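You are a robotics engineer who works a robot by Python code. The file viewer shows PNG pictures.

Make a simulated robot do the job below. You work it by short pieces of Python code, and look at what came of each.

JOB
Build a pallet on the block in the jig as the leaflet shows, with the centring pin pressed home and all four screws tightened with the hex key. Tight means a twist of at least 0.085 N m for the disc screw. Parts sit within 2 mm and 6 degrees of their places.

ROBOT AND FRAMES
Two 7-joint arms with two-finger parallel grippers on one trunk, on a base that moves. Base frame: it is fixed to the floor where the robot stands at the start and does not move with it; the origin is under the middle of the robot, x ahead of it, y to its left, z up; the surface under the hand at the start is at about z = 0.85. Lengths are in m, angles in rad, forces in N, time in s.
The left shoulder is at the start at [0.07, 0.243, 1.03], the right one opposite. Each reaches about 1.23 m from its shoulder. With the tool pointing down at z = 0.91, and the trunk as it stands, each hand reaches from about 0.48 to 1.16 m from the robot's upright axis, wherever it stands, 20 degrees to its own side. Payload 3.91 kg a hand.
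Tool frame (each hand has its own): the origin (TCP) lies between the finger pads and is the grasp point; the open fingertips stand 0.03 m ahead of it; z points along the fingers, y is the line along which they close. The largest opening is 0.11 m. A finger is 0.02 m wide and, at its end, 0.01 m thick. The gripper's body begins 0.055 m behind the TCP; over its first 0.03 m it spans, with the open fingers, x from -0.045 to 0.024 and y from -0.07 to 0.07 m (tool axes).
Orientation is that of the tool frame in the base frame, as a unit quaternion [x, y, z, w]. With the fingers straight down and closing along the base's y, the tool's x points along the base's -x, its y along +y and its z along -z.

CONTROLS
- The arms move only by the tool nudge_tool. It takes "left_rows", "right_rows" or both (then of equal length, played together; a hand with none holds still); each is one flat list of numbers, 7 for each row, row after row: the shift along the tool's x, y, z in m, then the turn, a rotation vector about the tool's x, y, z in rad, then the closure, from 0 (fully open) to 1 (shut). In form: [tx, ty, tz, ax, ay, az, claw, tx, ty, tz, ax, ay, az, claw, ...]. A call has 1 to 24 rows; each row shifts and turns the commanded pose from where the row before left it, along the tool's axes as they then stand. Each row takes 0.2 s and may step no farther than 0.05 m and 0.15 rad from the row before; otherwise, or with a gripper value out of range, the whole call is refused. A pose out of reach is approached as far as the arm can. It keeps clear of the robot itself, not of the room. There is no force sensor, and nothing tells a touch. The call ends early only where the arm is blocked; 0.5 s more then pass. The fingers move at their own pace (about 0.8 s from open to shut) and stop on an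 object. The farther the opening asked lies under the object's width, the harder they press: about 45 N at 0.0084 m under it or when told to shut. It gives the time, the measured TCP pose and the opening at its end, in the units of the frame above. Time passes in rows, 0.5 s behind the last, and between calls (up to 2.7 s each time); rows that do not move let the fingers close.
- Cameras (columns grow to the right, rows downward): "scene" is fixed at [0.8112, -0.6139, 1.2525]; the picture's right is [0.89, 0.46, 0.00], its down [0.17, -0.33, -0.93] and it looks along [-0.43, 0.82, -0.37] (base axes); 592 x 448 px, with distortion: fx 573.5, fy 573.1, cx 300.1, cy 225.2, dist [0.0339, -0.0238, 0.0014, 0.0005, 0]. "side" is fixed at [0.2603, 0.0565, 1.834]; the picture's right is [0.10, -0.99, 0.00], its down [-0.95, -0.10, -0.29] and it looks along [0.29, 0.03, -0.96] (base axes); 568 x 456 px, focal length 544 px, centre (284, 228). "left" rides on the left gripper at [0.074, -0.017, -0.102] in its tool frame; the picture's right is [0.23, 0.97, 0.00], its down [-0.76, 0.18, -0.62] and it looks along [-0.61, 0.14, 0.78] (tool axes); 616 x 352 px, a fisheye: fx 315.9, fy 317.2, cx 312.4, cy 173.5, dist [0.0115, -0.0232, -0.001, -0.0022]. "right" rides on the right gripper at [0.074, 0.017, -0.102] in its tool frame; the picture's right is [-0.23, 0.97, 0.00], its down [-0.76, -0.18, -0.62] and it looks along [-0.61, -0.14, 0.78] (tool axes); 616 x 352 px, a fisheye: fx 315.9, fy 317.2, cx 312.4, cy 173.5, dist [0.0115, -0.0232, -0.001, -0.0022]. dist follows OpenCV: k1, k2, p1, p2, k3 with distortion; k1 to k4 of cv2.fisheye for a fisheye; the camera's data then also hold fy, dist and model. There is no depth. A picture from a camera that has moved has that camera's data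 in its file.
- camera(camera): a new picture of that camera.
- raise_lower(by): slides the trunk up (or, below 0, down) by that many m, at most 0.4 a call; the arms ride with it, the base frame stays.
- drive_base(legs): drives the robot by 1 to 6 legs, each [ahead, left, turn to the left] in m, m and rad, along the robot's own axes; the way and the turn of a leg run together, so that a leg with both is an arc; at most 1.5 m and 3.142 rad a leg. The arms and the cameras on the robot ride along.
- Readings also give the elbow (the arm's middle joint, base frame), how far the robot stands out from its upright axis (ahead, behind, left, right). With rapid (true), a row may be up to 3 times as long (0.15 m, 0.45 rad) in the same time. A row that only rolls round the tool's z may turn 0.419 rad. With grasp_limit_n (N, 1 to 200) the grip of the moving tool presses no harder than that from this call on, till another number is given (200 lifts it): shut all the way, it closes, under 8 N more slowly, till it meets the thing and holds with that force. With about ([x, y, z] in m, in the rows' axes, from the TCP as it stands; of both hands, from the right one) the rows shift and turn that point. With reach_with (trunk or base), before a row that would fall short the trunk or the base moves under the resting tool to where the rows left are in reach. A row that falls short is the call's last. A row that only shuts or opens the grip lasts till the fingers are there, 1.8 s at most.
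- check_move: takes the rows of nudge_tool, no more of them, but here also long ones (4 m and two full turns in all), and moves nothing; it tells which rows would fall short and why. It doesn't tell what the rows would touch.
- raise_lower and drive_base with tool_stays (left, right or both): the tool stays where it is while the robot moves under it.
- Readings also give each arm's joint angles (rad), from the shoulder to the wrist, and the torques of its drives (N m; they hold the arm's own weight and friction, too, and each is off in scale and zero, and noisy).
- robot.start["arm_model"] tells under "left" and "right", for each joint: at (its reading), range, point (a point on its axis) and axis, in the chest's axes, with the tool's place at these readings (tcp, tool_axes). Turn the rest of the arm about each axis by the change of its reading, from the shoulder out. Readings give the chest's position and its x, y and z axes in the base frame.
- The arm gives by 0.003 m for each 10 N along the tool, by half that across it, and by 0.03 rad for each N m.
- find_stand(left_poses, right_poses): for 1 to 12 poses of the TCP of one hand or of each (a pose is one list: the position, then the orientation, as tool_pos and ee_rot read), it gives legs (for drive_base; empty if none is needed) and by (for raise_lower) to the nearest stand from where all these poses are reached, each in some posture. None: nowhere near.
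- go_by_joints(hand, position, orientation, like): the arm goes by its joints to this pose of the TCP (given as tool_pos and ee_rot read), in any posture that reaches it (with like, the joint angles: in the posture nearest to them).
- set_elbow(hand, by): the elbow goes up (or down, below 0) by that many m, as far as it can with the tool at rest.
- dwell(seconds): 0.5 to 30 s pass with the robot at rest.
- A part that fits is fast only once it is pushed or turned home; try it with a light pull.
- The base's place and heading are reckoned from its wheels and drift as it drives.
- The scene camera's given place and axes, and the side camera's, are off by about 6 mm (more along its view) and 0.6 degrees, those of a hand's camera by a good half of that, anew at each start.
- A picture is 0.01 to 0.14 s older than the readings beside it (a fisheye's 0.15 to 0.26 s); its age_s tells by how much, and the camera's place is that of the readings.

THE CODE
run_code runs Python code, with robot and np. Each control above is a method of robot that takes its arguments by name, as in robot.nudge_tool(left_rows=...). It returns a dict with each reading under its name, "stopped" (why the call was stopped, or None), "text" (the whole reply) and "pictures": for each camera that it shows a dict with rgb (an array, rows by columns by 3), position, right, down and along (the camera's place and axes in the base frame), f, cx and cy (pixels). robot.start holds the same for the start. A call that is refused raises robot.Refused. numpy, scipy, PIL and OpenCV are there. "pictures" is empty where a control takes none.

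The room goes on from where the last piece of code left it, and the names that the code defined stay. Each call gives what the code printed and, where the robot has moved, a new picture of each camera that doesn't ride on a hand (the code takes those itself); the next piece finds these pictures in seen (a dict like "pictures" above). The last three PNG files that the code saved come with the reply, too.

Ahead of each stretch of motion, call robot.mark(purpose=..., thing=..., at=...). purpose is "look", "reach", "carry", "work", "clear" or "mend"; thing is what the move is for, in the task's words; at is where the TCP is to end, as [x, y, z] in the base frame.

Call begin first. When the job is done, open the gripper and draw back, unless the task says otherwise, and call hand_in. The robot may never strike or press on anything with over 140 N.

Request:
begin()

```text
The code runs in /workdir/runs/start0.
t: 0.0
left_tool_pos: [0.6571, 0.3402, 1.1659]
left_ee_rot: [0.001, 1.0, 0.0, -0.001]
left_width: 0.1099
left_joint angles: [1.885, 1.023, -1.304, 1.887, 1.915, -2.012, 0.963]
left_joint torques: [33.88, -11.77, 18.28, -3.51, -0.47, -0.32, 0.51]
left_elbow: [0.3633, 0.6846, 1.1368]
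right_tool_pos: [0.6682, -0.1837, 1.1824]
right_ee_rot: [-0.001, 1.0, -0.001, -0.001]
right_width: 0.1101
right_joint angles: [1.841, 0.759, -1.222, 1.852, -1.21, 2.011, -1.932]
right_joint torques: [38.07, -3.7, 22.15, -3.72, -0.04, 0.06, -0.19]
right_elbow: [0.469, -0.5902, 1.1558]
trunk travel left (down, up): [-0.475, 0.465]
robot x, y, heading: [0.0047, 0.0004, -0.0]
stands out: [0.728, 0.27, 0.777, 0.68]
chest position: [0.01, 0.0005, 1.0293]
chest axes: [[1.0, 0.0, -0.009], [0.0, 1.0, -0.001], [0.009, 0.001, 1.0]]
at 0 s; pictures: scene, side
```

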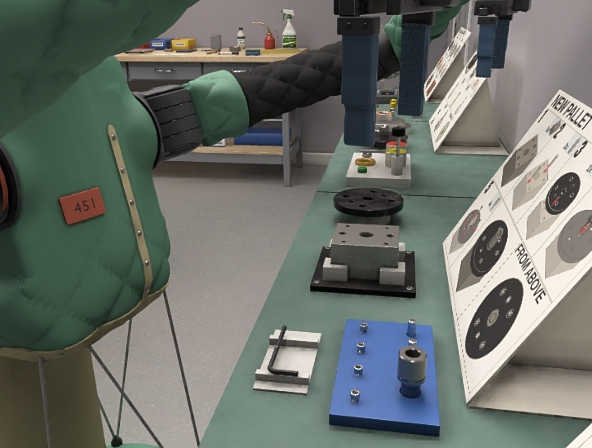

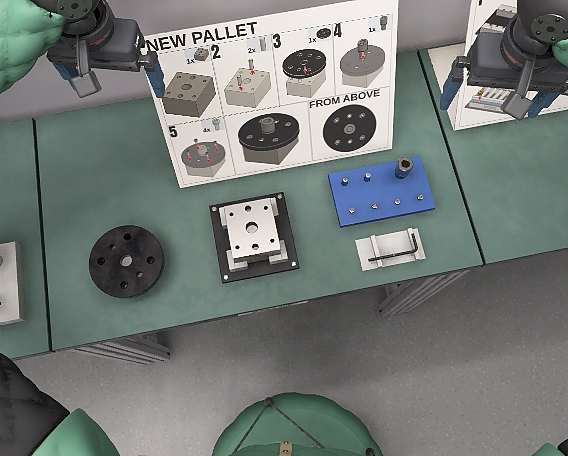

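```python
import numpy as np, cv2, os
from PIL import Image
print(robot.start.keys())
print(robot.start['arm_model'])
print(os.getcwd())
pics={}
for c in ['scene','side','left','right']:
    r=robot.camera(camera=c)
    p=r['pictures'][c]; pics[c]=p
    print(c,{k:v for k,v in p.items() if k!='rgb'})
def save(im,name,scale=1,box=None):
    im=Image.fromarray(np.asarray(im,dtype=np.uint8))
    if box: im=im.crop(box)
    im=im.resize((int(im.width*scale),int(im.height*scale)),Image.LANCZOS if scale!=1 else Image.NEAREST)
    im.save(name)
save(pics['side']['rgb'],'a.png',4,(130,0,410,200))
save(pics['left']['rgb'],'b.png',2)
save(pics['right']['rgb'],'c.png',2)
```

```text
dict_keys(['stopped', 'text', 't', 'left_tool_pos', 'left_ee_rot', 'left_width', 'left_joint angles', 'left_joint torques', 'left_elbow', 'right_tool_pos', 'right_ee_rot', 'right_width', 'right_joint angles', 'right_joint torques', 'right_elbow', 'trunk travel left (down, up)', 'robot x, y, heading', 'stands out', 'chest position', 'chest axes', 'pictures', 'arm_model'])
{'left': {'at': [1.88565, 1.02224, -1.30306, 1.88583, 1.91463, -2.01254, 0.96377], 'range': [[-1.15192, 2.96706], [-0.40143, 2.56563], [-2.56563, 2.56563], [0.03491, 2.51327], [-2.86234, 2.86234], [-2.00713, 2.00713], [-3.00197, 3.00197]], 'point': [[0.0607, 0.1548, 0.0014], [0.0607, 0.2415, 0.0015], [0.1409, 0.3799, 0.0286], [0.3539, 0.6841, 0.1107], [0.4606, 0.5898, 0.192], [0.6332, 0.3376, 0.3398], [0.6342, 0.3376, 0.2848]], 'axis': [[0.0, -1.0, -0.001], [-0.3182, -0.001, 0.948], [-0.4943, -0.8531, -0.1668], [0.5208, -0.1371, -0.8426], [-0.5085, 0.743, -0.4352], [-0.8211, -0.5706, -0.0146], [-0.0168, -0.0013, 0.9999]], 'slides': [False, False, False, False, False, False, False], 'tcp': [0.6364, 0.3378, 0.1498], 'tool_axes': [[-0.9999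, -0.0001, -0.0168], [-0.0001, 1.0, 0.0013], [0.0168, 0.0013, -0.9999]]}, 'right': {'at': [1.84185, 0.75939, -1.22225, 1.85214, -1.21004, 2.01132, -1.93243], 'range': [[-1.15192, 2.96706], [-0.40143, 2.56563], [-2.56563, 2.56563], [0.03491, 2.51327], [-2.86234, 2.86234], [-2.00713, 2.00713], [-3.00197, 3.00197]], 'point': [[0.0608, -0.1569, 0.0011], [0.0608, -0.2435, 0.001], [0.1738, -0.3553, 0.0334], [0.4573, -0.5907, 0.1279], [0.5376, -0.4732, 0.2093], [0.6439, -0.1862, 0.3561], [0.6449, -0.1861, 0.3011]], 'axis': [[0.0, -1.0, -0.001], [0.2763, 0.001, -0.9611], [0.697, -0.6887, 0.1997], [-0.4857, -0.2486, 0.838], [0.3133, 0.8455, 0.4324], [-0.935, 0.3544, -0.0156], [0.0169, 0.0008, -0.9999]], 'slides': [False, False, False, False, False, False, False], 'tcp': [0.6472, -0.186, 0.1661], 'tool_axes': [[-0.9999, 0.0007, -0.0169], [0.0007, 1.0, 0.0008], [0.0169, 0.0008, -0.9999]]}}
/workdir/runs/start0
scene {'position': array([ 0.8112, -0.6139,  1.2525]), 'right': array([0.8869, 0.462 , 0.    ]), 'down': array([ 0.1695, -0.3254, -0.9303]), 'along': array([-0.4298,  0.825 , -0.3669]), 'f': 573.5, 'cx': 300.1, 'cy': 225.2, 'fy': 573.1, 'dist': array([ 0.0339, -0.0238,  0.0014,  0.0005,  0.    ]), 'model': 'radial', 'age_s': 0.044}
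side {'position': array([0.2603, 0.0565, 1.834 ]), 'right': array([ 0.1033, -0.9946,  0.    ]), 'down': array([-0.9505, -0.0987, -0.2948]), 'along': array([ 0.2932,  0.0305, -0.9556]), 'f': 544.0, 'cx': 284.0, 'cy': 228.0, 'age_s': 0.042}
left {'position': array([0.584 , 0.3231, 1.2665]), 'right': array([-0.2281,  0.9736, -0.0012]), 'down': array([0.7627, 0.1794, 0.6214]), 'along': array([ 0.6052,  0.1408, -0.7835]), 'f': 315.9, 'cx': 312.4, 'cy': 173.5, 'fy': 317.2, 'dist': array([ 0.0115, -0.0232, -0.001 , -0.0022]), 'model': 'fisheye', 'age_s': 0.235}
right {'position': array([ 0.5948, -0.1657,  1.2841]), 'right': array([ 0.2273,  0.9738, -0.0017]), 'down': array([ 0.7616, -0.1766,  0.6236]), 'along': array([ 0.6069, -0.143 , -0.7818]), 'f': 315.9, 'cx': 312.4, 'cy': 173.5, 'fy': 317.2, 'dist': array([ 0.0115, -0.0232, -0.001 , -0.0022]), 'model': 'fisheye', 'age_s': 0.24}
at 0 s; pictures: a.png, b.png, c.png
```

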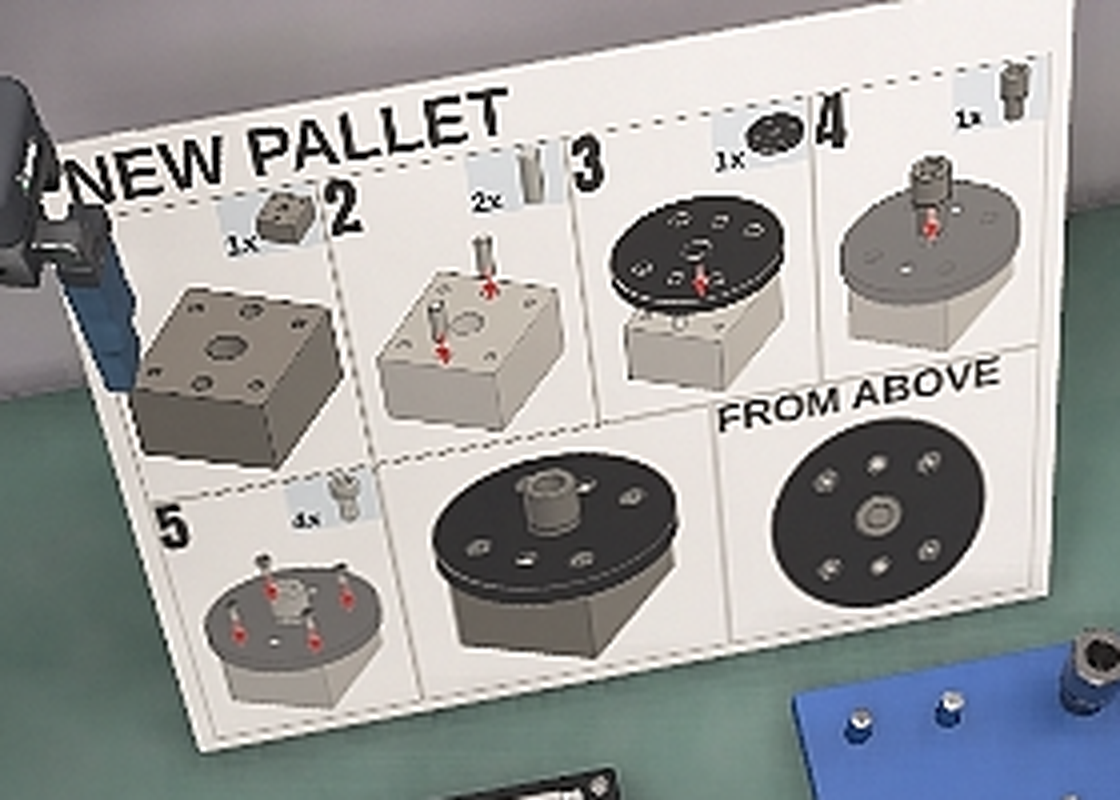

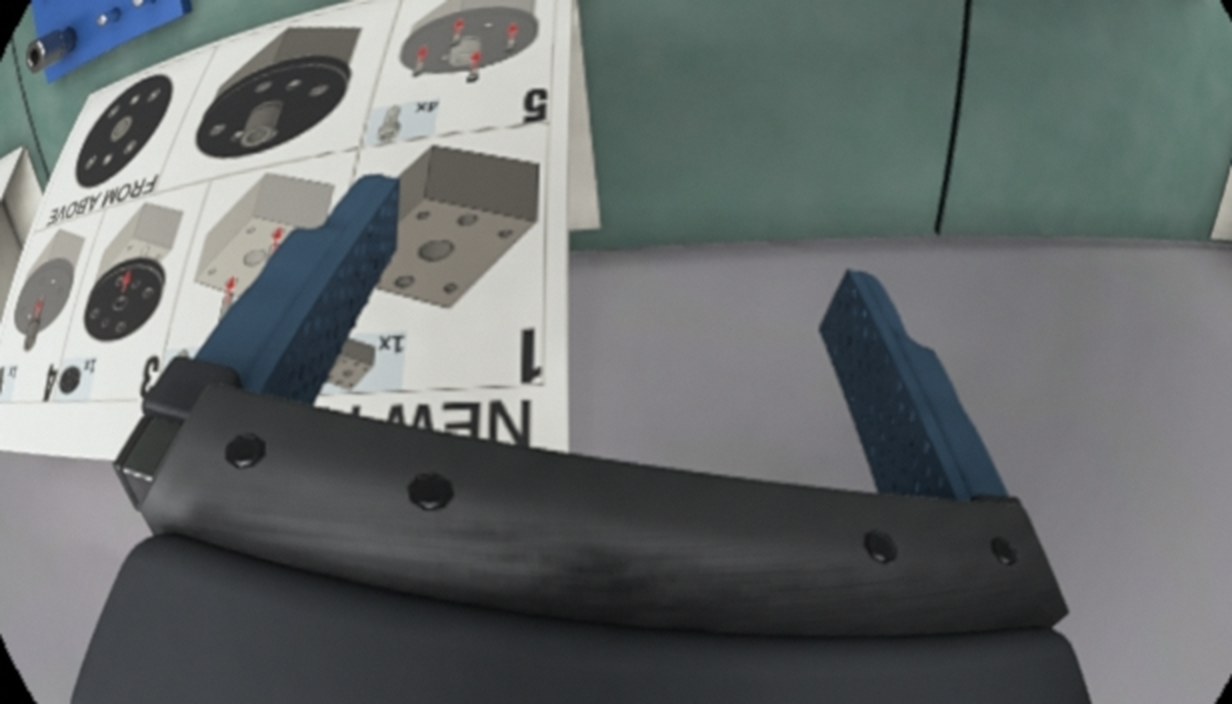

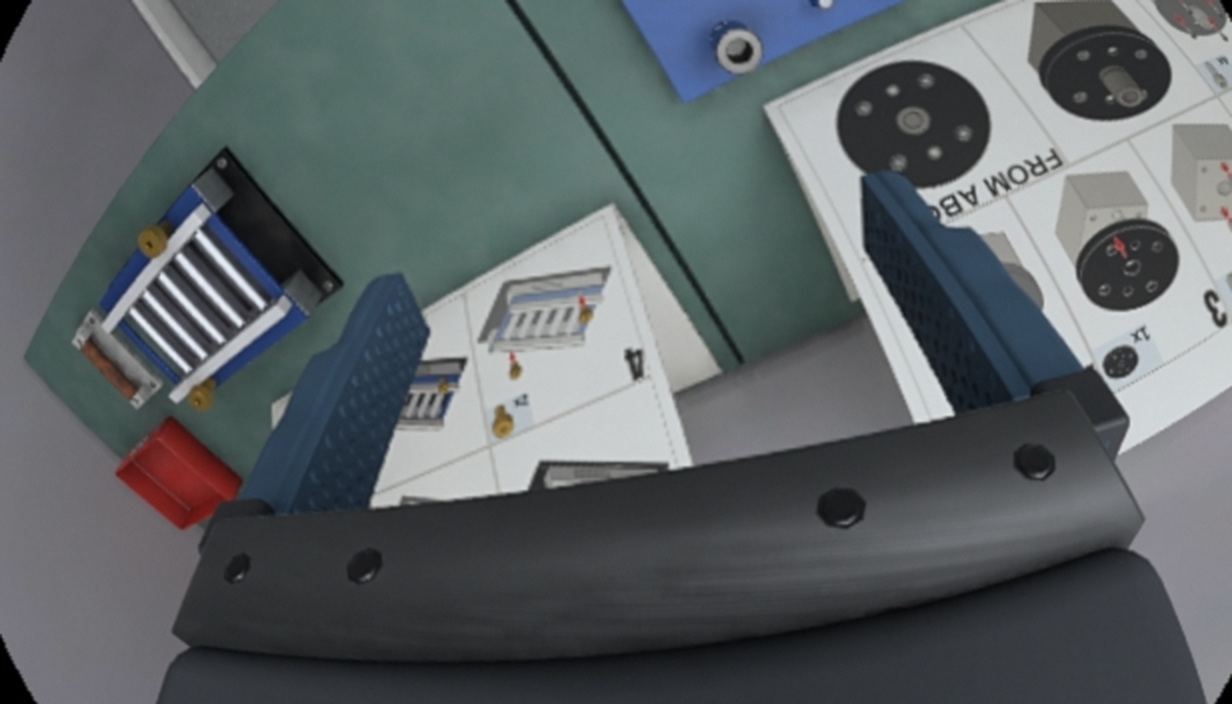

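```python
save(pics['side']['rgb'],'a.png',6,(310,140,460,290))
save(pics['side']['rgb'],'b.png',5,(75,180,315,310))
save(pics['scene']['rgb'],'c.png',4,(240,170,470,448))
```

```text
at 0 s; pictures: a.png, b.png, c.png
```

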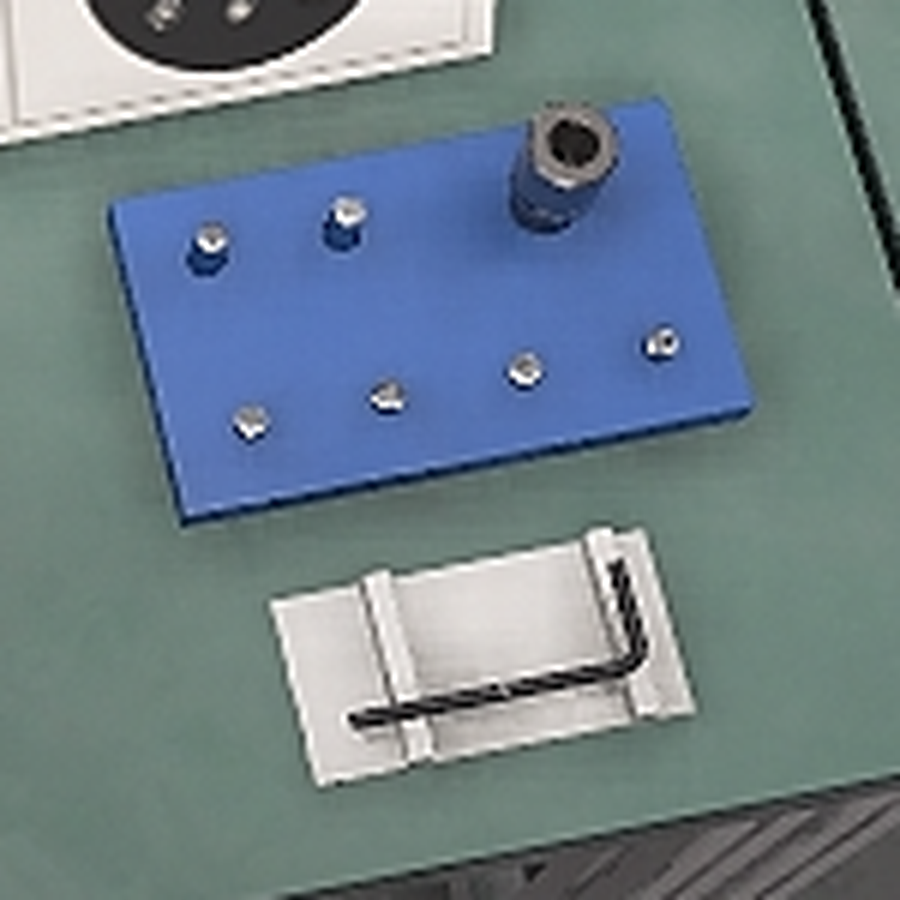

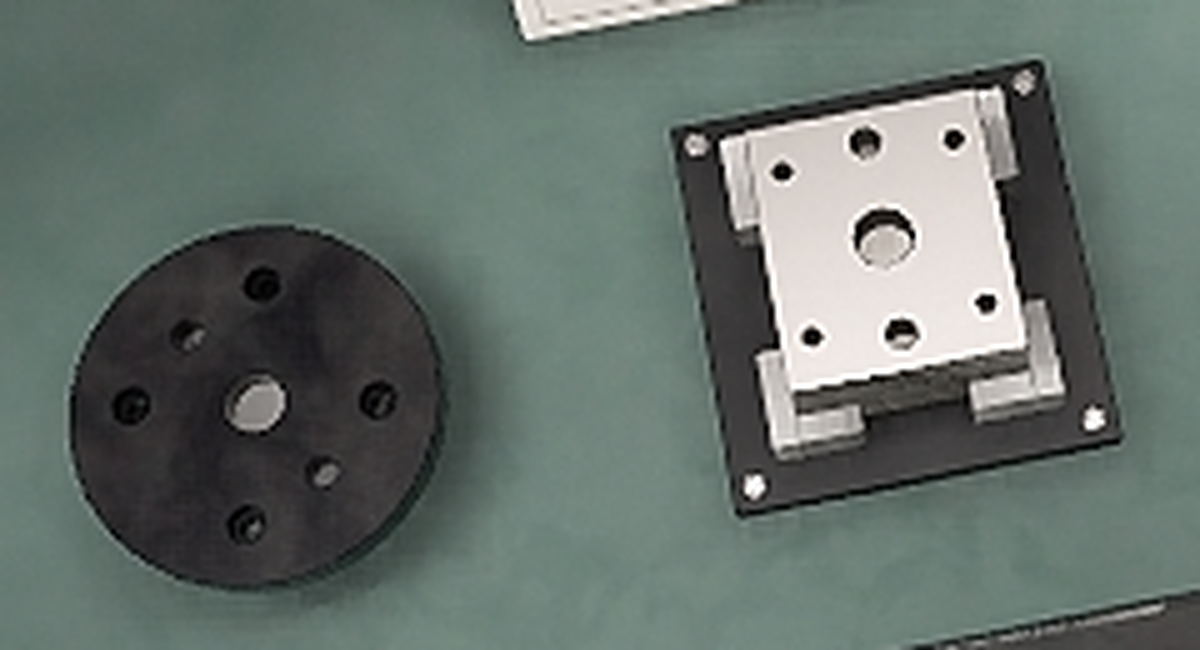

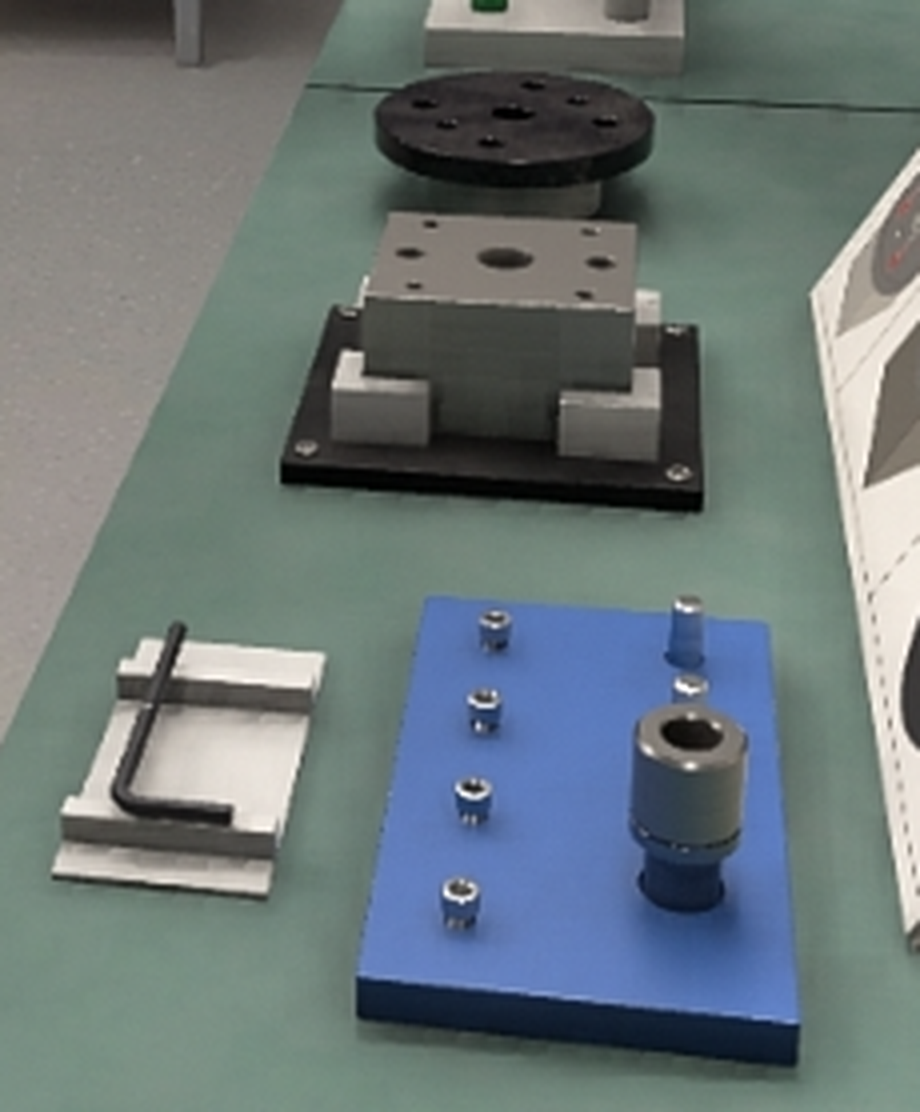

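```python
from scipy.spatial.transform import Rotation as Rot
from scipy.optimize import least_squares
def camR(p): return np.stack([p['right'],p['down'],p['along']],1)  # cols
def Kof(p): return np.array([[p['f'],0,p['cx']],[0,p.get('fy',p['f']),p['cy']],[0,0,1.]])
def orth(R):
    u,s,vt=np.linalg.svd(R); return u@vt
def proj(p,P):
    P=np.atleast_2d(np.asarray(P,float))
    X=(P-p['position'])@orth(camR(p))
    x=X[:,0]/X[:,2]; y=X[:,1]/X[:,2]
    m=p.get('model')
    if m=='fisheye':
        r=np.hypot(X[:,0],X[:,1])+1e-12; th=np.arctan2(r,X[:,2]); k=p['dist']
        td=th*(1+k[0]*th**2+k[1]*th**4+k[2]*th**6+k[3]*th**8)
        x=X[:,0]/r*td; y=X[:,1]/r*td
    elif m=='radial':
        k1,k2,p1,p2,k3=p['dist']; r2=x*x+y*y; f=1+k1*r2+k2*r2**2+k3*r2**3
        x,y=x*f+2*p1*x*y+p2*(r2+2*x*x), y*f+p1*(r2+2*y*y)+2*p2*x*y
    return np.stack([p['f']*x+p['cx'],p.get('fy',p['f'])*y+p['cy']],1)
def ray(p,uv):
    uv=np.atleast_2d(np.asarray(uv,float))
    x=(uv[:,0]-p['cx'])/p['f']; y=(uv[:,1]-p['cy'])/p.get('fy',p['f'])
    m=p.get('model')
    if m=='fisheye':
        td=np.hypot(x,y)+1e-12; th=td.copy(); k=p['dist']
        for i in range(30):
            th=td/(1+k[0]*th**2+k[1]*th**4+k[2]*th**6+k[3]*th**8)
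        d=np.stack([np.sin(th)*x/td,np.sin(th)*y/td,np.cos(th)],1)
    else:
        if m=='radial':
            q=cv2.undistortPoints(uv.reshape(-1,1,2),Kof(p),np.array(p['dist'])).reshape(-1,2); x,y=q[:,0],q[:,1]
        d=np.stack([x,y,np.ones_like(x)],1); d/=np.linalg.norm(d,axis=1)[:,None]
    return d@orth(camR(p)).T
def onz(p,uv,z):
    d=ray(p,uv); t=(z-p['position'][2])/d[:,2]
    return p['position']+d*t[:,None]
def tri(obs):
    A=np.zeros((3,3));b=np.zeros(3)
    for p,uv in obs:
        d=ray(p,uv)[0]; M=np.eye(3)-np.outer(d,d); A+=M; b+=M@p['position']
    X=np.linalg.solve(A,b)
    return X,[np.round(proj(p,X)[0]-np.array(uv),1) for p,uv in obs]
def un(uv,box,s): # from enlarged crop to pixel (pixel centre convention: integer=centre)
    return (box[0]+(uv[0]+0.5)/s-0.5, box[1]+(uv[1]+0.5)/s-0.5)
np.set_printoptions(precision=4,suppress=True,linewidth=150)
A=lambda u,v:un((u,v),(310,140),6)
B=lambda u,v:un((u,v),(75,180),5)
C=lambda u,v:un((u,v),(240,170),4)
S,SC=pics['side'],pics['scene']
pairs={
'blk_c':(B(884,238),C(505,258)),
'blk_dfar':(B(865,143),C(600,262)),
'blk_dnear':(B(902,333),C(409,253)),
'blk_sFL':(B(782,172),C(590,232)),
'blk_sFR':(B(954,139),C(585,295)),
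'blk_sNL':(B(812,336),C(430,225)),
'blk_sNR':(B(986,302),C(414,286)),
'disc_c':(B(257,403),C(514,112)),
'jigNR':(B(1093,418),C(306,447)),
'jigFR':(B(1023,81),C(678,472)),
'jigNL':(B(754,486),C(349,313)),
'jigFL':(B(695,144),C(676,330)),
'dow1':(A(211,238),C(688,602)),
'dow2':(A(349,211),C(690,684)),
'pin':(A(572,141),C(691,733)),
's1':(A(251,421),C(495,617)),
's2':(A(388,395),C(484,696)),
's3':(A(525,369),C(473,785)),
's4':(A(662,342),C(461,887)),
'trayNR':(A(751,405),C(358,977)),
'trayFR':(A(662,98),C(798,1022)),
'trayNL':(A(184,518),C(425,597)),
'trayFL':(A(112,203),C(768,621)),
'keytip':(A(351,720),C(179,627)),
'keyshort':(A(617,563),C(231,815)),
}
P0={}
for k,(a,b) in pairs.items():
    X,e=tri([(S,a),(SC,b)]); P0[k]=X; print(k,X,e)
```

```text
blk_c [0.5325 0.1411 0.924 ] [array([0.6, 1.5]), array([ 1.8, -0.5])]
blk_dfar [0.5662 0.152  0.925 ] [array([0.6, 1.6]), array([ 1.9, -0.6])]
blk_dnear [0.4985 0.1304 0.9236] [array([0.8, 1.8]), array([ 2.2, -0.6])]
blk_sFL [0.5525 0.1797 0.9247] [array([0.6, 1.6]), array([ 1.9, -0.6])]
blk_sFR [0.5713 0.1209 0.9244] [array([0.5, 1.5]), array([ 1.9, -0.6])]
blk_sNL [0.4941 0.1613 0.9235] [array([0.8, 1.9]), array([ 2.2, -0.6])]
blk_sNR [0.5127 0.1027 0.9233] [array([0.8, 1.8]), array([ 2.3, -0.6])]
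disc_c [0.4548 0.3538 0.9059] [array([0.6, 1.7]), array([ 1.7, -0.5])]
jigNR [0.4886 0.0622 0.8698] [array([0.7, 1.5]), array([ 2. , -0.4])]
jigFR [0.6153 0.1017 0.8722] [array([0.4, 1.2]), array([ 1.7, -0.5])]
jigNL [0.4507 0.1813 0.8691] [array([0.7, 1.7]), array([ 2. , -0.5])]
jigFL [0.5773 0.2209 0.872 ] [array([0.5, 1.4]), array([ 1.7, -0.5])]
dow1 [ 0.6536 -0.0169  0.8926] [array([0.3, 0.9]), array([ 1.5, -0.4])]
dow2 [ 0.6672 -0.0591  0.8921] [array([0.3, 0.9]), array([ 1.6, -0.4])]
pin [ 0.6852 -0.122   0.9192] [array([0.4, 1.1]), array([ 2. , -0.5])]
s1 [ 0.5989 -0.0345  0.8814] [array([0.4, 0.9]), array([ 1.5, -0.4])]
s2 [ 0.612  -0.0761  0.8811] [array([0.4, 0.9]), array([ 1.5, -0.4])]
s3 [ 0.6252 -0.1178  0.8809] [array([0.3, 0.7]), array([ 1.4, -0.3])]
s4 [ 0.6388 -0.1597  0.8809] [array([0.3, 0.6]), array([ 1.3, -0.3])]
trayNR [ 0.6247 -0.1906  0.8702] [array([0.4, 0.7]), array([ 1.5, -0.3])]
trayFR [ 0.7255 -0.159   0.8728] [array([0.2, 0.7]), array([ 1.5, -0.4])]
trayNL [ 0.5687 -0.0171  0.8709] [array([0.5, 1. ]), array([ 1.6, -0.4])]
trayFL [0.6705 0.014  0.8741] [array([0.2, 0.7]), array([ 1.1, -0.3])]
keytip [ 0.5094 -0.0722  0.8728] [array([0.6, 1.1]), array([ 1.8, -0.3])]
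keyshort [ 0.568  -0.1502  0.8727] [array([0.4, 0.7]), array([ 1.4, -0.3])]
at 0 s; pictures: none, as the robot has not moved
```

```python
save(pics['scene']['rgb'],'a.png',10,(320,175,420,300))
save(pics['scene']['rgb'],'b.png',5,(300,0,520,160))
save(pics['side']['rgb'],'c.png',5,(420,0,568,140))
th=np.radians(17.7); U=np.array([np.cos(th),np.sin(th),0]); V=np.array([-np.sin(th),np.cos(th),0])
def uv(P): 
    P=np.atleast_2d(P); return np.stack([P@U,P@V,P[:,2]],1)
for k in P0: print(k,uv(P0[k])[0])
for q in [(52,351),(140,335),(300,301),(483,265)]:
    print('edge',uv(onz(S,q,0.86)))
for q in [(180,187),(393,149)]:
    print('leaf bottom',uv(onz(S,q,0.862)))
X,e=tri([(S,(393,149)),(SC,(467,405))]);print(uv(X),e)
X,e=tri([(S,(180,187)),(SC,(443,243))]);print(uv(X),e)
X,e=tri([(S,(142,37)),(SC,(558,90))]);print(uv(X),e)
```

```text
blk_c [ 0.5502 -0.0274  0.924 ]
blk_dfar [ 0.5856 -0.0274  0.925 ]
blk_dnear [ 0.5146 -0.0273  0.9236]
blk_sFL [0.581  0.0033 0.9247]
blk_sFR [ 0.581  -0.0585  0.9244]
blk_sNL [0.5198 0.0034 0.9235]
blk_sNR [ 0.5196 -0.058   0.9233]
disc_c [0.5408 0.1988 0.9059]
jigNR [ 0.4844 -0.0893  0.8698]
jigFR [ 0.617  -0.0902  0.8722]
jigNL [0.4845 0.0356 0.8691]
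jigFL [0.6171 0.0349 0.872 ]
dow1 [ 0.6175 -0.2148  0.8926]
dow2 [ 0.6177 -0.2591  0.8921]
pin [ 0.6157 -0.3246  0.9192]
s1 [ 0.5601 -0.2149  0.8814]
s2 [ 0.5599 -0.2585  0.8811]
s3 [ 0.5598 -0.3023  0.8809]
s4 [ 0.56   -0.3464  0.8809]
trayNR [ 0.5372 -0.3715  0.8702]
trayFR [ 0.6428 -0.372   0.8728]
trayNL [ 0.5366 -0.1892  0.8709]
trayFL [ 0.643  -0.1905  0.8741]
keytip [ 0.4633 -0.2236  0.8728]
keyshort [ 0.4954 -0.3158  0.8727]
edge [[0.4215 0.3572 0.86  ]]
edge [[0.4176 0.2028 0.86  ]]
edge [[ 0.4189 -0.0867  0.86  ]]
edge [[ 0.4152 -0.4296  0.86  ]]
leaf bottom [[0.6797 0.0917 0.862 ]]
leaf bottom [[ 0.6736 -0.3284  0.862 ]]
[[ 0.6723 -0.3275  0.8648]] [array([0. , 0.1]), array([ 0.1, -0. ])]
[[0.6742 0.0906 0.8687]] [array([0.4, 1.2]), array([ 1.4, -0.5])]
[[0.8148 0.0798 1.1291]] [array([0.4, 2.7]), array([ 2.6, -1.5])]
at 0 s; pictures: a.png, b.png, c.png
```

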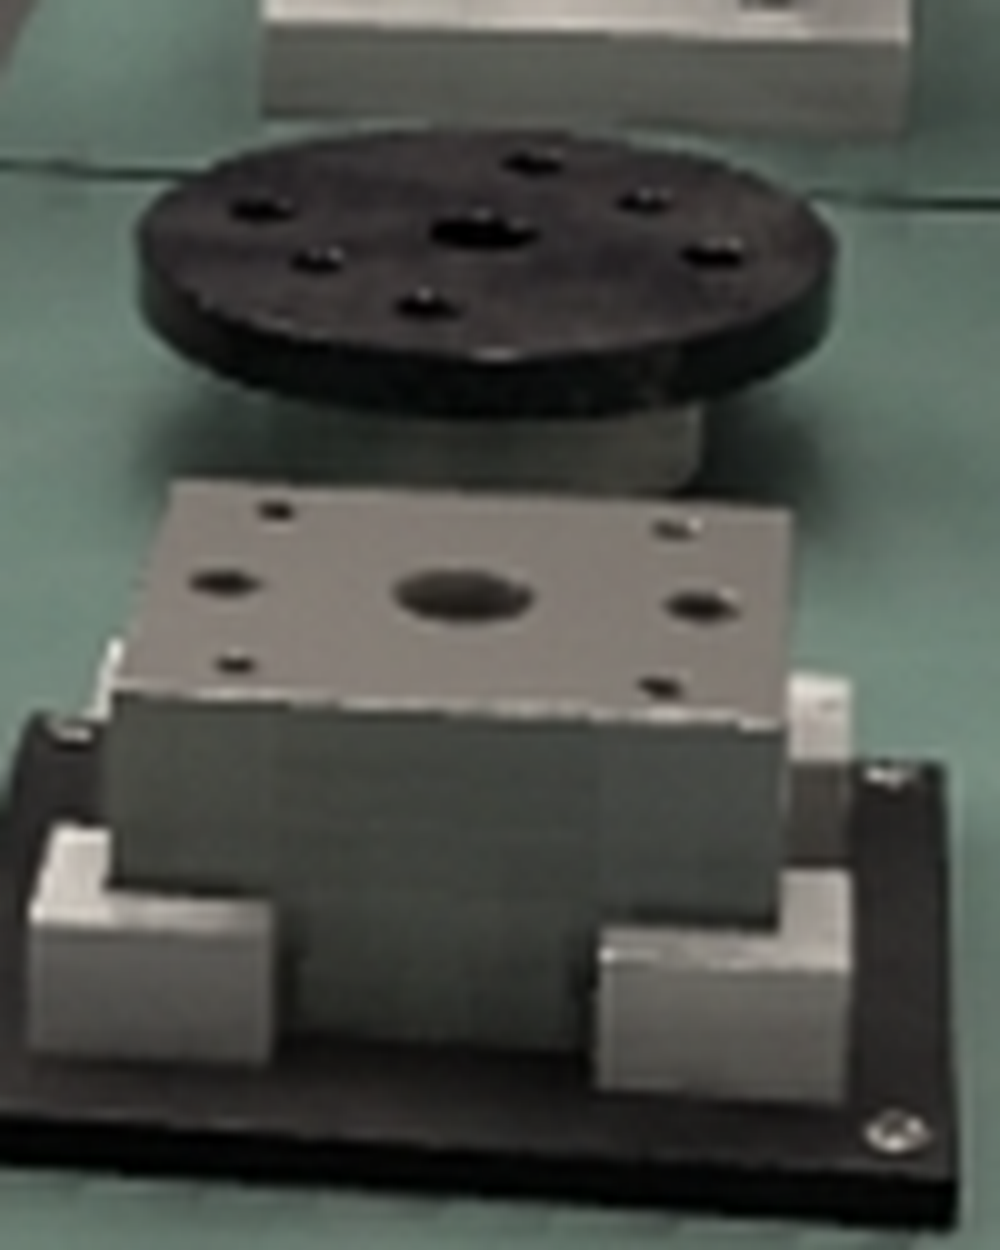

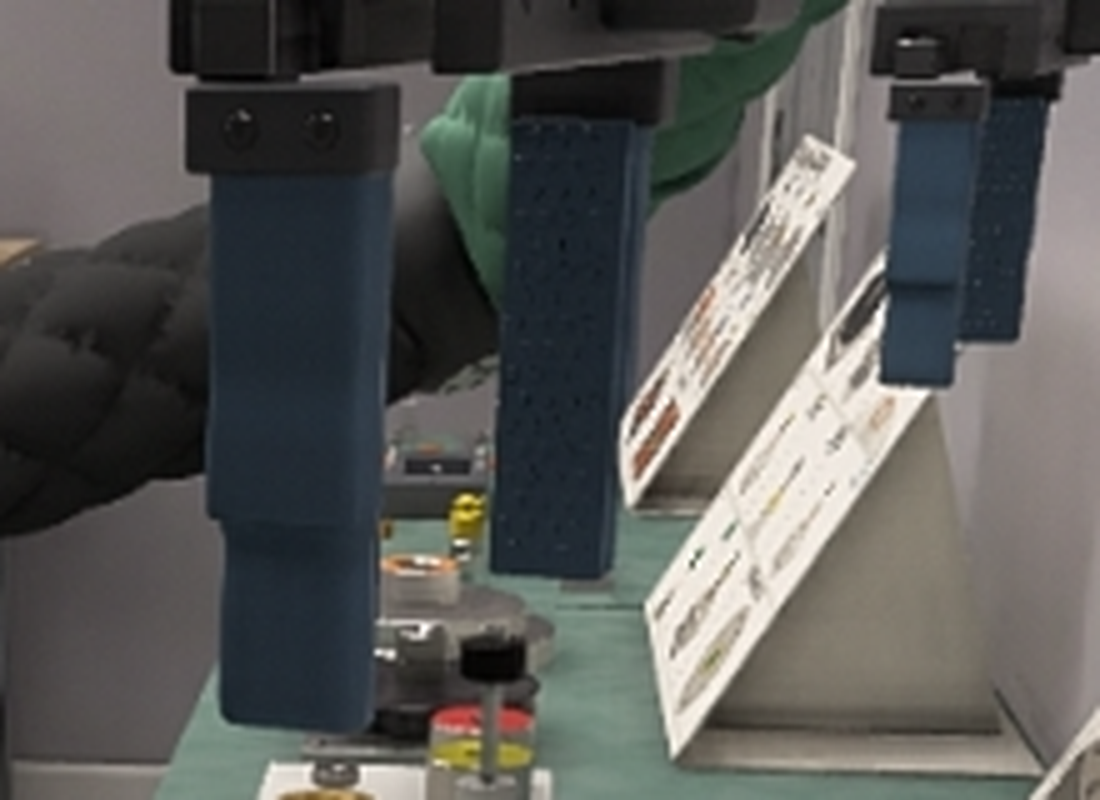

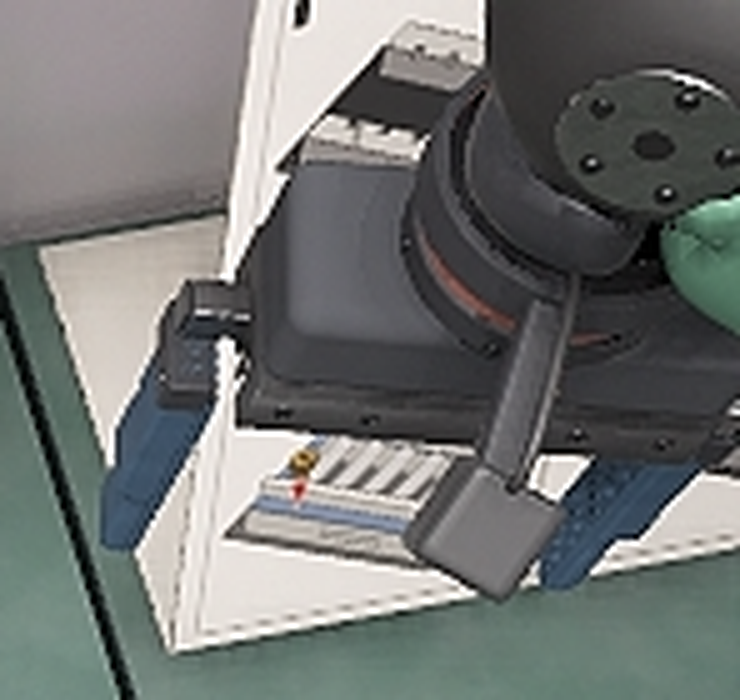

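```python
st=robot.start
def pose(r,h): return np.array(r[h+'_tool_pos'],float),Rot.from_quat(r[h+'_ee_rot']).as_matrix()
def onplane(p,uvs,P,n):
    d=ray(p,uvs); t=((P-p['position'])@n)/(d@n); return p['position']+d*t[:,None]
pl,Rl=pose(st,'left'); pr,Rr=pose(st,'right')
h2=lambda u,v:un((u,v),(0,0),2)
def tl(p,P,R,q,x): return (onplane(p,[h2(*a) for a in q],P+R[:,0]*x,R[:,0])-P)@R
print('rail L',tl(pics['left'],pl,Rl,[(205,385),(1018,497),(155,533),(1068,612),(150,535),(1060,630),(75,703),(1090,703)],0.024))
print('rail R',tl(pics['right'],pr,Rr,[(1075,392),(220,518),(1143,520),(175,632)],0.024))
print('finger L',tl(pics['left'],pl,Rl,[(398,178),(365,175),(330,225),(295,230),(197,358),(270,393),(850,270),(872,275),(910,338),(933,348),(1005,492),(955,497)],0.01))
print('finger L back',tl(pics['left'],pl,Rl,[(397,245),(820,328)],-0.01))
# disc rim
rim=[B(70,405),B(100,305),B(180,240),B(280,224),B(370,262),B(430,340),B(438,400),B(410,495),B(330,565),B(235,588),B(140,556),B(85,480)]
Q=onz(S,rim,0.906)
f=least_squares(lambda x:np.hypot(Q[:,0]-x[0],Q[:,1]-x[1])-x[2],[.45,.35,.06]);print(f.x,f.fun)
print(uv(onz(S,[B(188,335),B(322,471),B(261,284),B(379,401),B(246,524),B(131,405),B(257,403)],0.906)))
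print('blk corners',uv(onz(S,[B(748,133),B(972,93),B(1026,347),B(791,391)],0.924)))
D=lambda u,v:un((u,v),(320,175),10)
print('blk corners',uv(onz(SC,[D(172,480),D(793,511),D(786,722),D(110,690)],0.924)))
# heights on planes
def onv(p,q,v): return uv(onplane(p,q,V*v,V))
print('block face',onv(SC,[D(450,705),D(440,1040)],-0.069))
print('jig edge',onv(SC,[D(450,1160),D(450,1198)],-0.098))
print('disc edge',onv(SC,[D(490,355),D(490,418)],0.1988-0.063))
print('riser',uv(onz(SC,[D(700,465),D(660,492)],0.86)))
print(robot.check_move.__doc__)
```

```text
rail L [[ 0.024  -0.053  -0.0572]
 [ 0.024   0.0514 -0.0541]
 [ 0.024  -0.0493 -0.0764]
 [ 0.024   0.0516 -0.0735]
 [ 0.024  -0.0497 -0.0768]
 [ 0.024   0.0486 -0.076 ]
 [ 0.024  -0.0506 -0.0951]
 [ 0.024   0.0497 -0.0867]]
rail R [[ 0.024   0.0569 -0.0602]
 [ 0.024  -0.0516 -0.0591]
 [ 0.024   0.056  -0.0779]
 [ 0.024  -0.0512 -0.0778]]
finger L [[ 0.01   -0.055   0.0268]
 [ 0.01   -0.0627  0.0257]
 [ 0.01   -0.0614  0.0021]
 [ 0.01   -0.0674 -0.0018]
 [ 0.01   -0.0673 -0.0402]
 [ 0.01   -0.0528 -0.0435]
 [ 0.01    0.0548  0.0285]
 [ 0.01    0.0615  0.029 ]
 [ 0.01    0.0625  0.0034]
 [ 0.01    0.0683  0.0015]
 [ 0.01    0.0679 -0.04  ]
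 [ 0.01    0.0543 -0.0423]]
finger L back [[-0.01   -0.0555  0.0305]
 [-0.01    0.0557  0.0308]]
[0.4582 0.357  0.0651] [-0.001   0.0021  0.0018  0.0001 -0.0021 -0.0007 -0.0004  0.0012  0.0009  0.0009 -0.0004 -0.0024]
[[0.5737 0.2204 0.906 ]
 [0.5152 0.1803 0.906 ]
 [0.5871 0.1929 0.906 ]
 [0.5361 0.1576 0.906 ]
 [0.502  0.2084 0.906 ]
 [0.5524 0.2429 0.906 ]
 [0.5441 0.1995 0.906 ]]
blk corners [[ 0.6012  0.013   0.924 ]
 [ 0.5998 -0.0677  0.924 ]
 [ 0.5042 -0.0677  0.924 ]
 [ 0.5054  0.0147  0.924 ]]
blk corners [[ 0.4992  0.0104  0.924 ]
 [ 0.5959  0.0137  0.924 ]
 [ 0.5959 -0.0693  0.924 ]
 [ 0.4998 -0.0744  0.924 ]]
block face [[ 0.5483 -0.069   0.9229]
 [ 0.549  -0.069   0.8692]]
jig edge [[ 0.5526 -0.098   0.8649]
 [ 0.5529 -0.098   0.8588]]
disc edge [[0.5425 0.1358 0.9027]
 [0.543  0.1358 0.8907]]
riser [[0.5801 0.1994 0.86  ]
 [0.5731 0.1839 0.86  ]]
None
at 0 s; pictures: none, as the robot has not moved
```

```python
AM=st['arm_model']
def chest(r): return np.array(r['chest position'],float),orth(np.array(r['chest axes'],float).T)
def fk(h,q,ch,full=False):
    m=AM[h]; R=np.eye(3); t=np.zeros(3); pts=[];axs=[]
    for i in range(7):
        a=np.array(m['axis'][i]); a=a/np.linalg.norm(a); p=np.array(m['point'][i])
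        pts.append(ch[0]+ch[1]@(R@p+t)); axs.append(ch[1]@R@a)
        Ri=Rot.from_rotvec(a*(q[i]-m['at'][i])).as_matrix(); ti=p-Ri@p
        t=R@ti+t; R=R@Ri
    P=ch[0]+ch[1]@(R@np.array(m['tcp'])+t); T=ch[1]@R@orth(np.array(m['tool_axes']).T)
    return (P,T,np.array(pts),np.array(axs)) if full else (P,T)
ch0=chest(st)
for h in ['left','right']:
    P,T=fk(h,st[h+'_joint angles'],ch0); print(P,st[h+'_tool_pos'],Rot.from_matrix(T).as_quat())
def ik(h,P,T,q0,ch,w=0.01):
    rg=np.array(AM[h]['range']); q0=np.clip(q0,rg[:,0]+1e-3,rg[:,1]-1e-3)
    def f(q):
        p,t=fk(h,q,ch); return np.r_[(p-P)*5,Rot.from_matrix(t@T.T).as_rotvec(),w*(q-q0)]
    s=least_squares(f,q0,bounds=(rg[:,0],rg[:,1])); e=f(s.x)
    return s.x,np.linalg.norm(e[:3])/5,np.linalg.norm(e[3:6])
RD=np.diag([-1.,1,-1])
def Rz(a): return Rot.from_euler('z',a,degrees=True).as_matrix()
def down(yaw,pitch=0,roll=0):  # yaw about base z; pitch about tool y (neg: fingers lean toward tool -x), roll about tool x
    return Rz(yaw)@RD@Rot.from_euler('y',pitch,degrees=True).as_matrix()@Rot.from_euler('x',roll,degrees=True).as_matrix()
def W(u,v,z): return u*U+v*V+np.array([0,0,z])
def PQ(P,T): return [float(x) for x in np.r_[P,Rot.from_matrix(T).as_quat()]]
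tests={'dow1':(W(.6175,-.215,.91),down(17.7)),'dfar':(W(.5856,-.027,.96),down(17.7)),'dnear':(W(.5146,-.027,.96),down(17.7)),
'sNL':(W(.52,.003,1.04),down(17.7)),'sNR':(W(.52,-.058,1.04),down(17.7)),'key':(W(.463,-.25,.895),down(17.7+90)),'key2':(W(.463,-.25,.895),down(17.7-90))}
for h in ['right','left']:
  for k,(P,T) in tests.items():
    q,e1,e2=ik(h,P,T,np.array(st[h+'_joint angles']),ch0); print(h,k,np.round(q,2),round(e1,4),round(e2,3),np.round(fk(h,q,ch0,True)[2][3],2))
r=robot.find_stand(right_poses=[PQ(*tests[k]) for k in ['dow1','dfar','dnear','sNL','sNR']]);print(r['text'])
```

```text
[0.6475 0.3385 1.1721] [0.6571, 0.3402, 1.1659] [0.0005 1.     0.0002 0.0033]
[ 0.6588 -0.1851  1.1894] [0.6682, -0.1837, 1.1824] [0.0004 1.     0.0001 0.0036]
right dow1 [ 1.55  0.56 -1.41  1.99 -1.53  1.72 -2.02] 0.0 0.0 [ 0.55 -0.5   1.03]
right dfar [ 1.63  0.25 -1.4   1.95 -1.44  1.72 -1.73] 0.0 0.0 [ 0.6  -0.34  1.07]
right dnear [ 1.64  0.27 -1.38  2.11 -1.41  1.72 -1.6 ] 0.0 0.0 [ 0.6  -0.35  1.07]
right sNL [ 1.75  0.21 -1.33  2.02 -1.29  1.74 -1.6 ] 0.0 0.0 [ 0.6  -0.32  1.13]
right sNR [ 1.73  0.32 -1.31  2.07 -1.28  1.76 -1.66] 0.0 0.0 [ 0.59 -0.38  1.12]
right key [ 1.29  0.62 -1.13  2.38 -1.52  2.01 -3.  ] 0.0343 0.319 [ 0.52 -0.53  0.92]
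right key2 [ 1.55  0.77 -1.42  2.35 -1.48  1.68 -0.3 ] 0.0 0.0 [ 0.48 -0.59  1.03]
left dow1 [ 1.61  0.51 -1.48  1.96  1.64 -1.66  1.77] 0.0 0.0 [0.56 0.47 1.05]
left dfar [ 1.69  0.87 -1.43  2.25  1.77 -1.7   1.7 ] 0.0 0.0 [0.44 0.63 1.08]
left dnear [ 1.71  0.85 -1.43  2.38  1.82 -1.67  1.85] 0.0 0.0 [0.45 0.63 1.09]
left sNL [ 1.85  0.91 -1.39  2.34  1.98 -1.73  1.79] 0.0 0.0 [0.42 0.65 1.13]
left sNR [ 1.84  0.78 -1.4   2.28  1.95 -1.71  1.85] 0.0 0.0 [0.47 0.59 1.15]
left key [ 2.61 -0.08 -2.42  2.15  2.62 -0.6   3.  ] 0.0 0.0 [0.37 0.17 1.48]
left key2 [ 1.57  0.35 -1.46  2.15  1.63 -1.67  0.53] 0.0 0.0 [0.59 0.4  1.03]
legs: []
by: 0.0
at 0 s; pictures: scene, side
```

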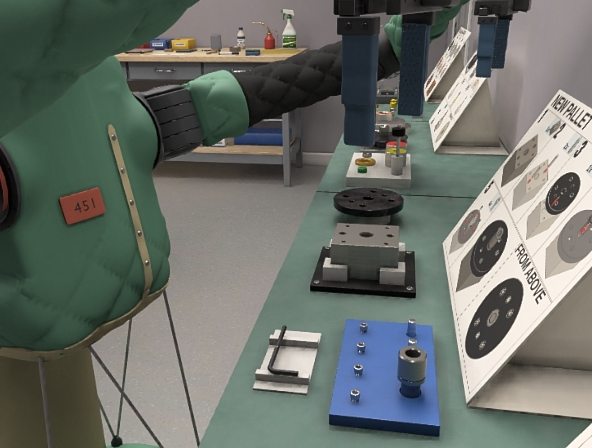

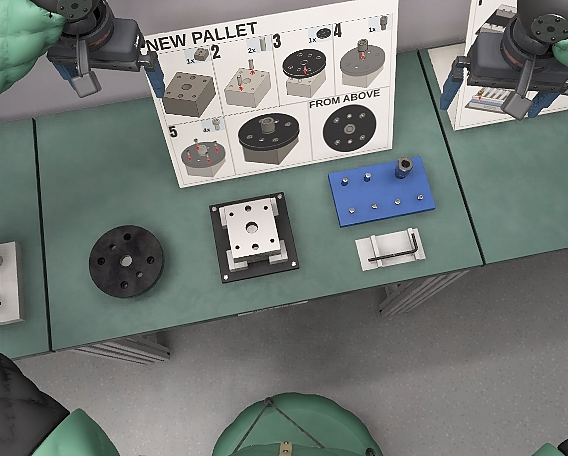

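```python
from scipy.spatial.transform import Slerp
from scipy.interpolate import PchipInterpolator
cmd={'left':list(pose(st,'left')),'right':list(pose(st,'right'))}
claw={'left':0.,'right':0.}
last=st
LOG=[]
def cl(w): return float(np.clip(1-w/0.11,0,1))
def rows_from(h,Ps,Ts,cs):
    P,T=cmd[h]; out=[]
    for p,t,c in zip(Ps,Ts,cs):
        out+= [float(x) for x in np.r_[T.T@(p-P),Rot.from_matrix(T.T@t).as_rotvec(),c]]
        P,T=p,t
    return out
def path(h,wps,vmax=0.04,amax=0.13,n=None,rad=0.02):
    """wps: list of (P,T,claw or None); smooth blended path"""
    Ps=[cmd[h][0]]+[np.array(w[0],float) for w in wps]; Ts=[cmd[h][1]]
    cs=[claw[h]]
    for w in wps:
        Ts.append(Ts[-1] if w[1] is None else w[1]); cs.append(cs[-1] if len(w)<3 or w[2] is None else w[2])
    L=[max(np.linalg.norm(Ps[i+1]-Ps[i])/vmax,Rot.from_matrix(Ts[i].T@Ts[i+1]).magnitude()/amax,1e-3) for i in range(len(wps))]
    s=np.r_[0,np.cumsum(L)]
    fP=PchipInterpolator(s,np.array(Ps)) if len(wps)>1 else (lambda x:np.array(Ps[0])+np.outer(x/s[-1],Ps[1]-Ps[0]))
    sl=Slerp(s,Rot.from_matrix(np.array(Ts)))
    N=n or max(2,int(np.ceil(s[-1]+1.5)))
    while True:
        k=np.arange(1,N+1); v=np.minimum(1,np.minimum(k,N+1-k)/2.5); x=np.clip(np.cumsum(v)/v.sum()*s[-1],0,s[-1])
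        P=fP(x); T=sl(x).as_matrix(); c=np.interp(x,s,cs)
        dP=np.linalg.norm(np.diff(np.vstack([Ps[0],P]),axis=0),axis=1).max()
        TT=np.concatenate([[Ts[0]],T]); dA=max(Rot.from_matrix(TT[i].T@TT[i+1]).magnitude() for i in range(N))
        if (dP<0.049 and dA<0.148) or n: return P,T,c
        N+=1
def report(r,hs):
    for h in hs:
        P,T=pose(r,h); e=Rot.from_matrix(T@cmd[h][1].T).as_rotvec()
        print(h,'uvz',uv(P)[0],'err mm',np.round((uv(P)-uv(cmd[h][0]))[0]*1e3,1),'rot err deg',np.round(np.degrees(e),2),'w',r[h+'_width'],'q',np.round(r[h+'_joint angles'],2),'tq',r[h+'_joint torques'])
    if r['stopped']: print('STOPPED',r['stopped'],r['text'])
def play(tr,quiet=False,**kw):
    """tr: {hand:(P,T,c)}"""
    global last
    N=len(next(iter(tr.values()))[0])
    for i in range(0,N,24):
        a={h+'_rows':rows_from(h,*[x[i:i+24] for x in t]) for h,t in tr.items()}
        r=robot.nudge_tool(**a,**kw); last=r
        for h,t in tr.items():
            j=min(i+24,N)-1; cmd[h]=[np.array(t[0][j]),np.array(t[1][j])]; claw[h]=float(t[2][j])
        LOG.append((r,{h:[x.copy() for x in cmd[h]] for h in cmd}))
        if r['stopped']: break
    if not quiet or r['stopped']: report(r,list(tr))
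    return r
def go(h,wps,vmax=0.04,amax=0.13,n=None,**kw): return play({h:path(h,wps,vmax,amax,n)},**kw)
def chk(tr):
    a={h+'_rows':rows_from(h,*t) for h,t in tr.items()}
    return robot.check_move(**a)['text']
PICS={}
def snap(c,name):
    r=robot.camera(camera=c); p=r['pictures'][c]; p['cam']=c
    src=r if 'right_tool_pos' in r else last
    if c in('left','right'):
        p['tool']=pose(src,c); p['w']=src[c+'_width']; p['cmd']=[x.copy() for x in cmd[c]]
    PICS[name]=p; return p
for c in pics:
    pics[c]['cam']=c; PICS[c+'0']=pics[c]
    if c in('left','right'): pics[c]['tool']=pose(st,c); pics[c]['w']=st[c+'_width']
TD=down(17.7)
tgt=W(.56,-.215,1.03)
robot.mark(purpose='reach',thing='first dowel',at=[float(x) for x in W(.6175,-.215,.915)])
r=go('right',[(tgt,TD,cl(0.03))])
print(r['text']); print(r['pictures'].keys())
p=snap('right','r1'); print(robot.camera(camera='right').keys())
save(p['rgb'],'a.png',2)
```

```text
right uvz [ 0.5605 -0.2149  1.0327] err mm [0.5 0.1 2.7] rot err deg [-0.02  0.11 -0.32] w 0.0298 q [ 1.87  0.62 -1.5   2.08 -1.24  1.66 -1.96] tq [38.11, -2.47, 23.08, -4.74, 0.09, 0.07, -0.12]
t: 2.9
left_tool_pos: [0.6569, 0.3403, 1.1662]
left_ee_rot: [0.001, 1.0, -0.001, -0.001]
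left_width: 0.1099
left_joint angles: [1.887, 1.021, -1.302, 1.885, 1.916, -2.014, 0.965]
left_joint torques: [34.1, -12.08, 18.21, -3.51, -0.51, -0.34, 0.49]
left_elbow: [0.365, 0.6873, 1.136]
right_tool_pos: [0.5993, -0.0343, 1.0327]
right_ee_rot: [-0.151, 0.988, 0.0, -0.001]
right_width: 0.0298
right_joint angles: [1.871, 0.623, -1.496, 2.082, -1.241, 1.665, -1.963]
right_joint torques: [38.11, -2.47, 23.08, -4.74, 0.09, 0.07, -0.12]
right_elbow: [0.5079, -0.5307, 1.1664]
right joints allow a turn about the tool's z of: [5.585, -1.047]
trunk travel left (down, up): [-0.475, 0.465]
robot x, y, heading: [0.0047, 0.0004, -0.0]
stands out: [0.723, 0.27, 0.777, 0.605]
chest position: [0.009, 0.002, 1.0294]
chest axes: [[1.0, 0.0001, -0.0089], [-0.0001, 1.0, -0.0018], [0.0089, 0.0018, 1.0]]
dict_keys([])
dict_keys(['stopped', 'text', 'taken', 'pictures'])
at 3 s; pictures: scene, side, a.png
```

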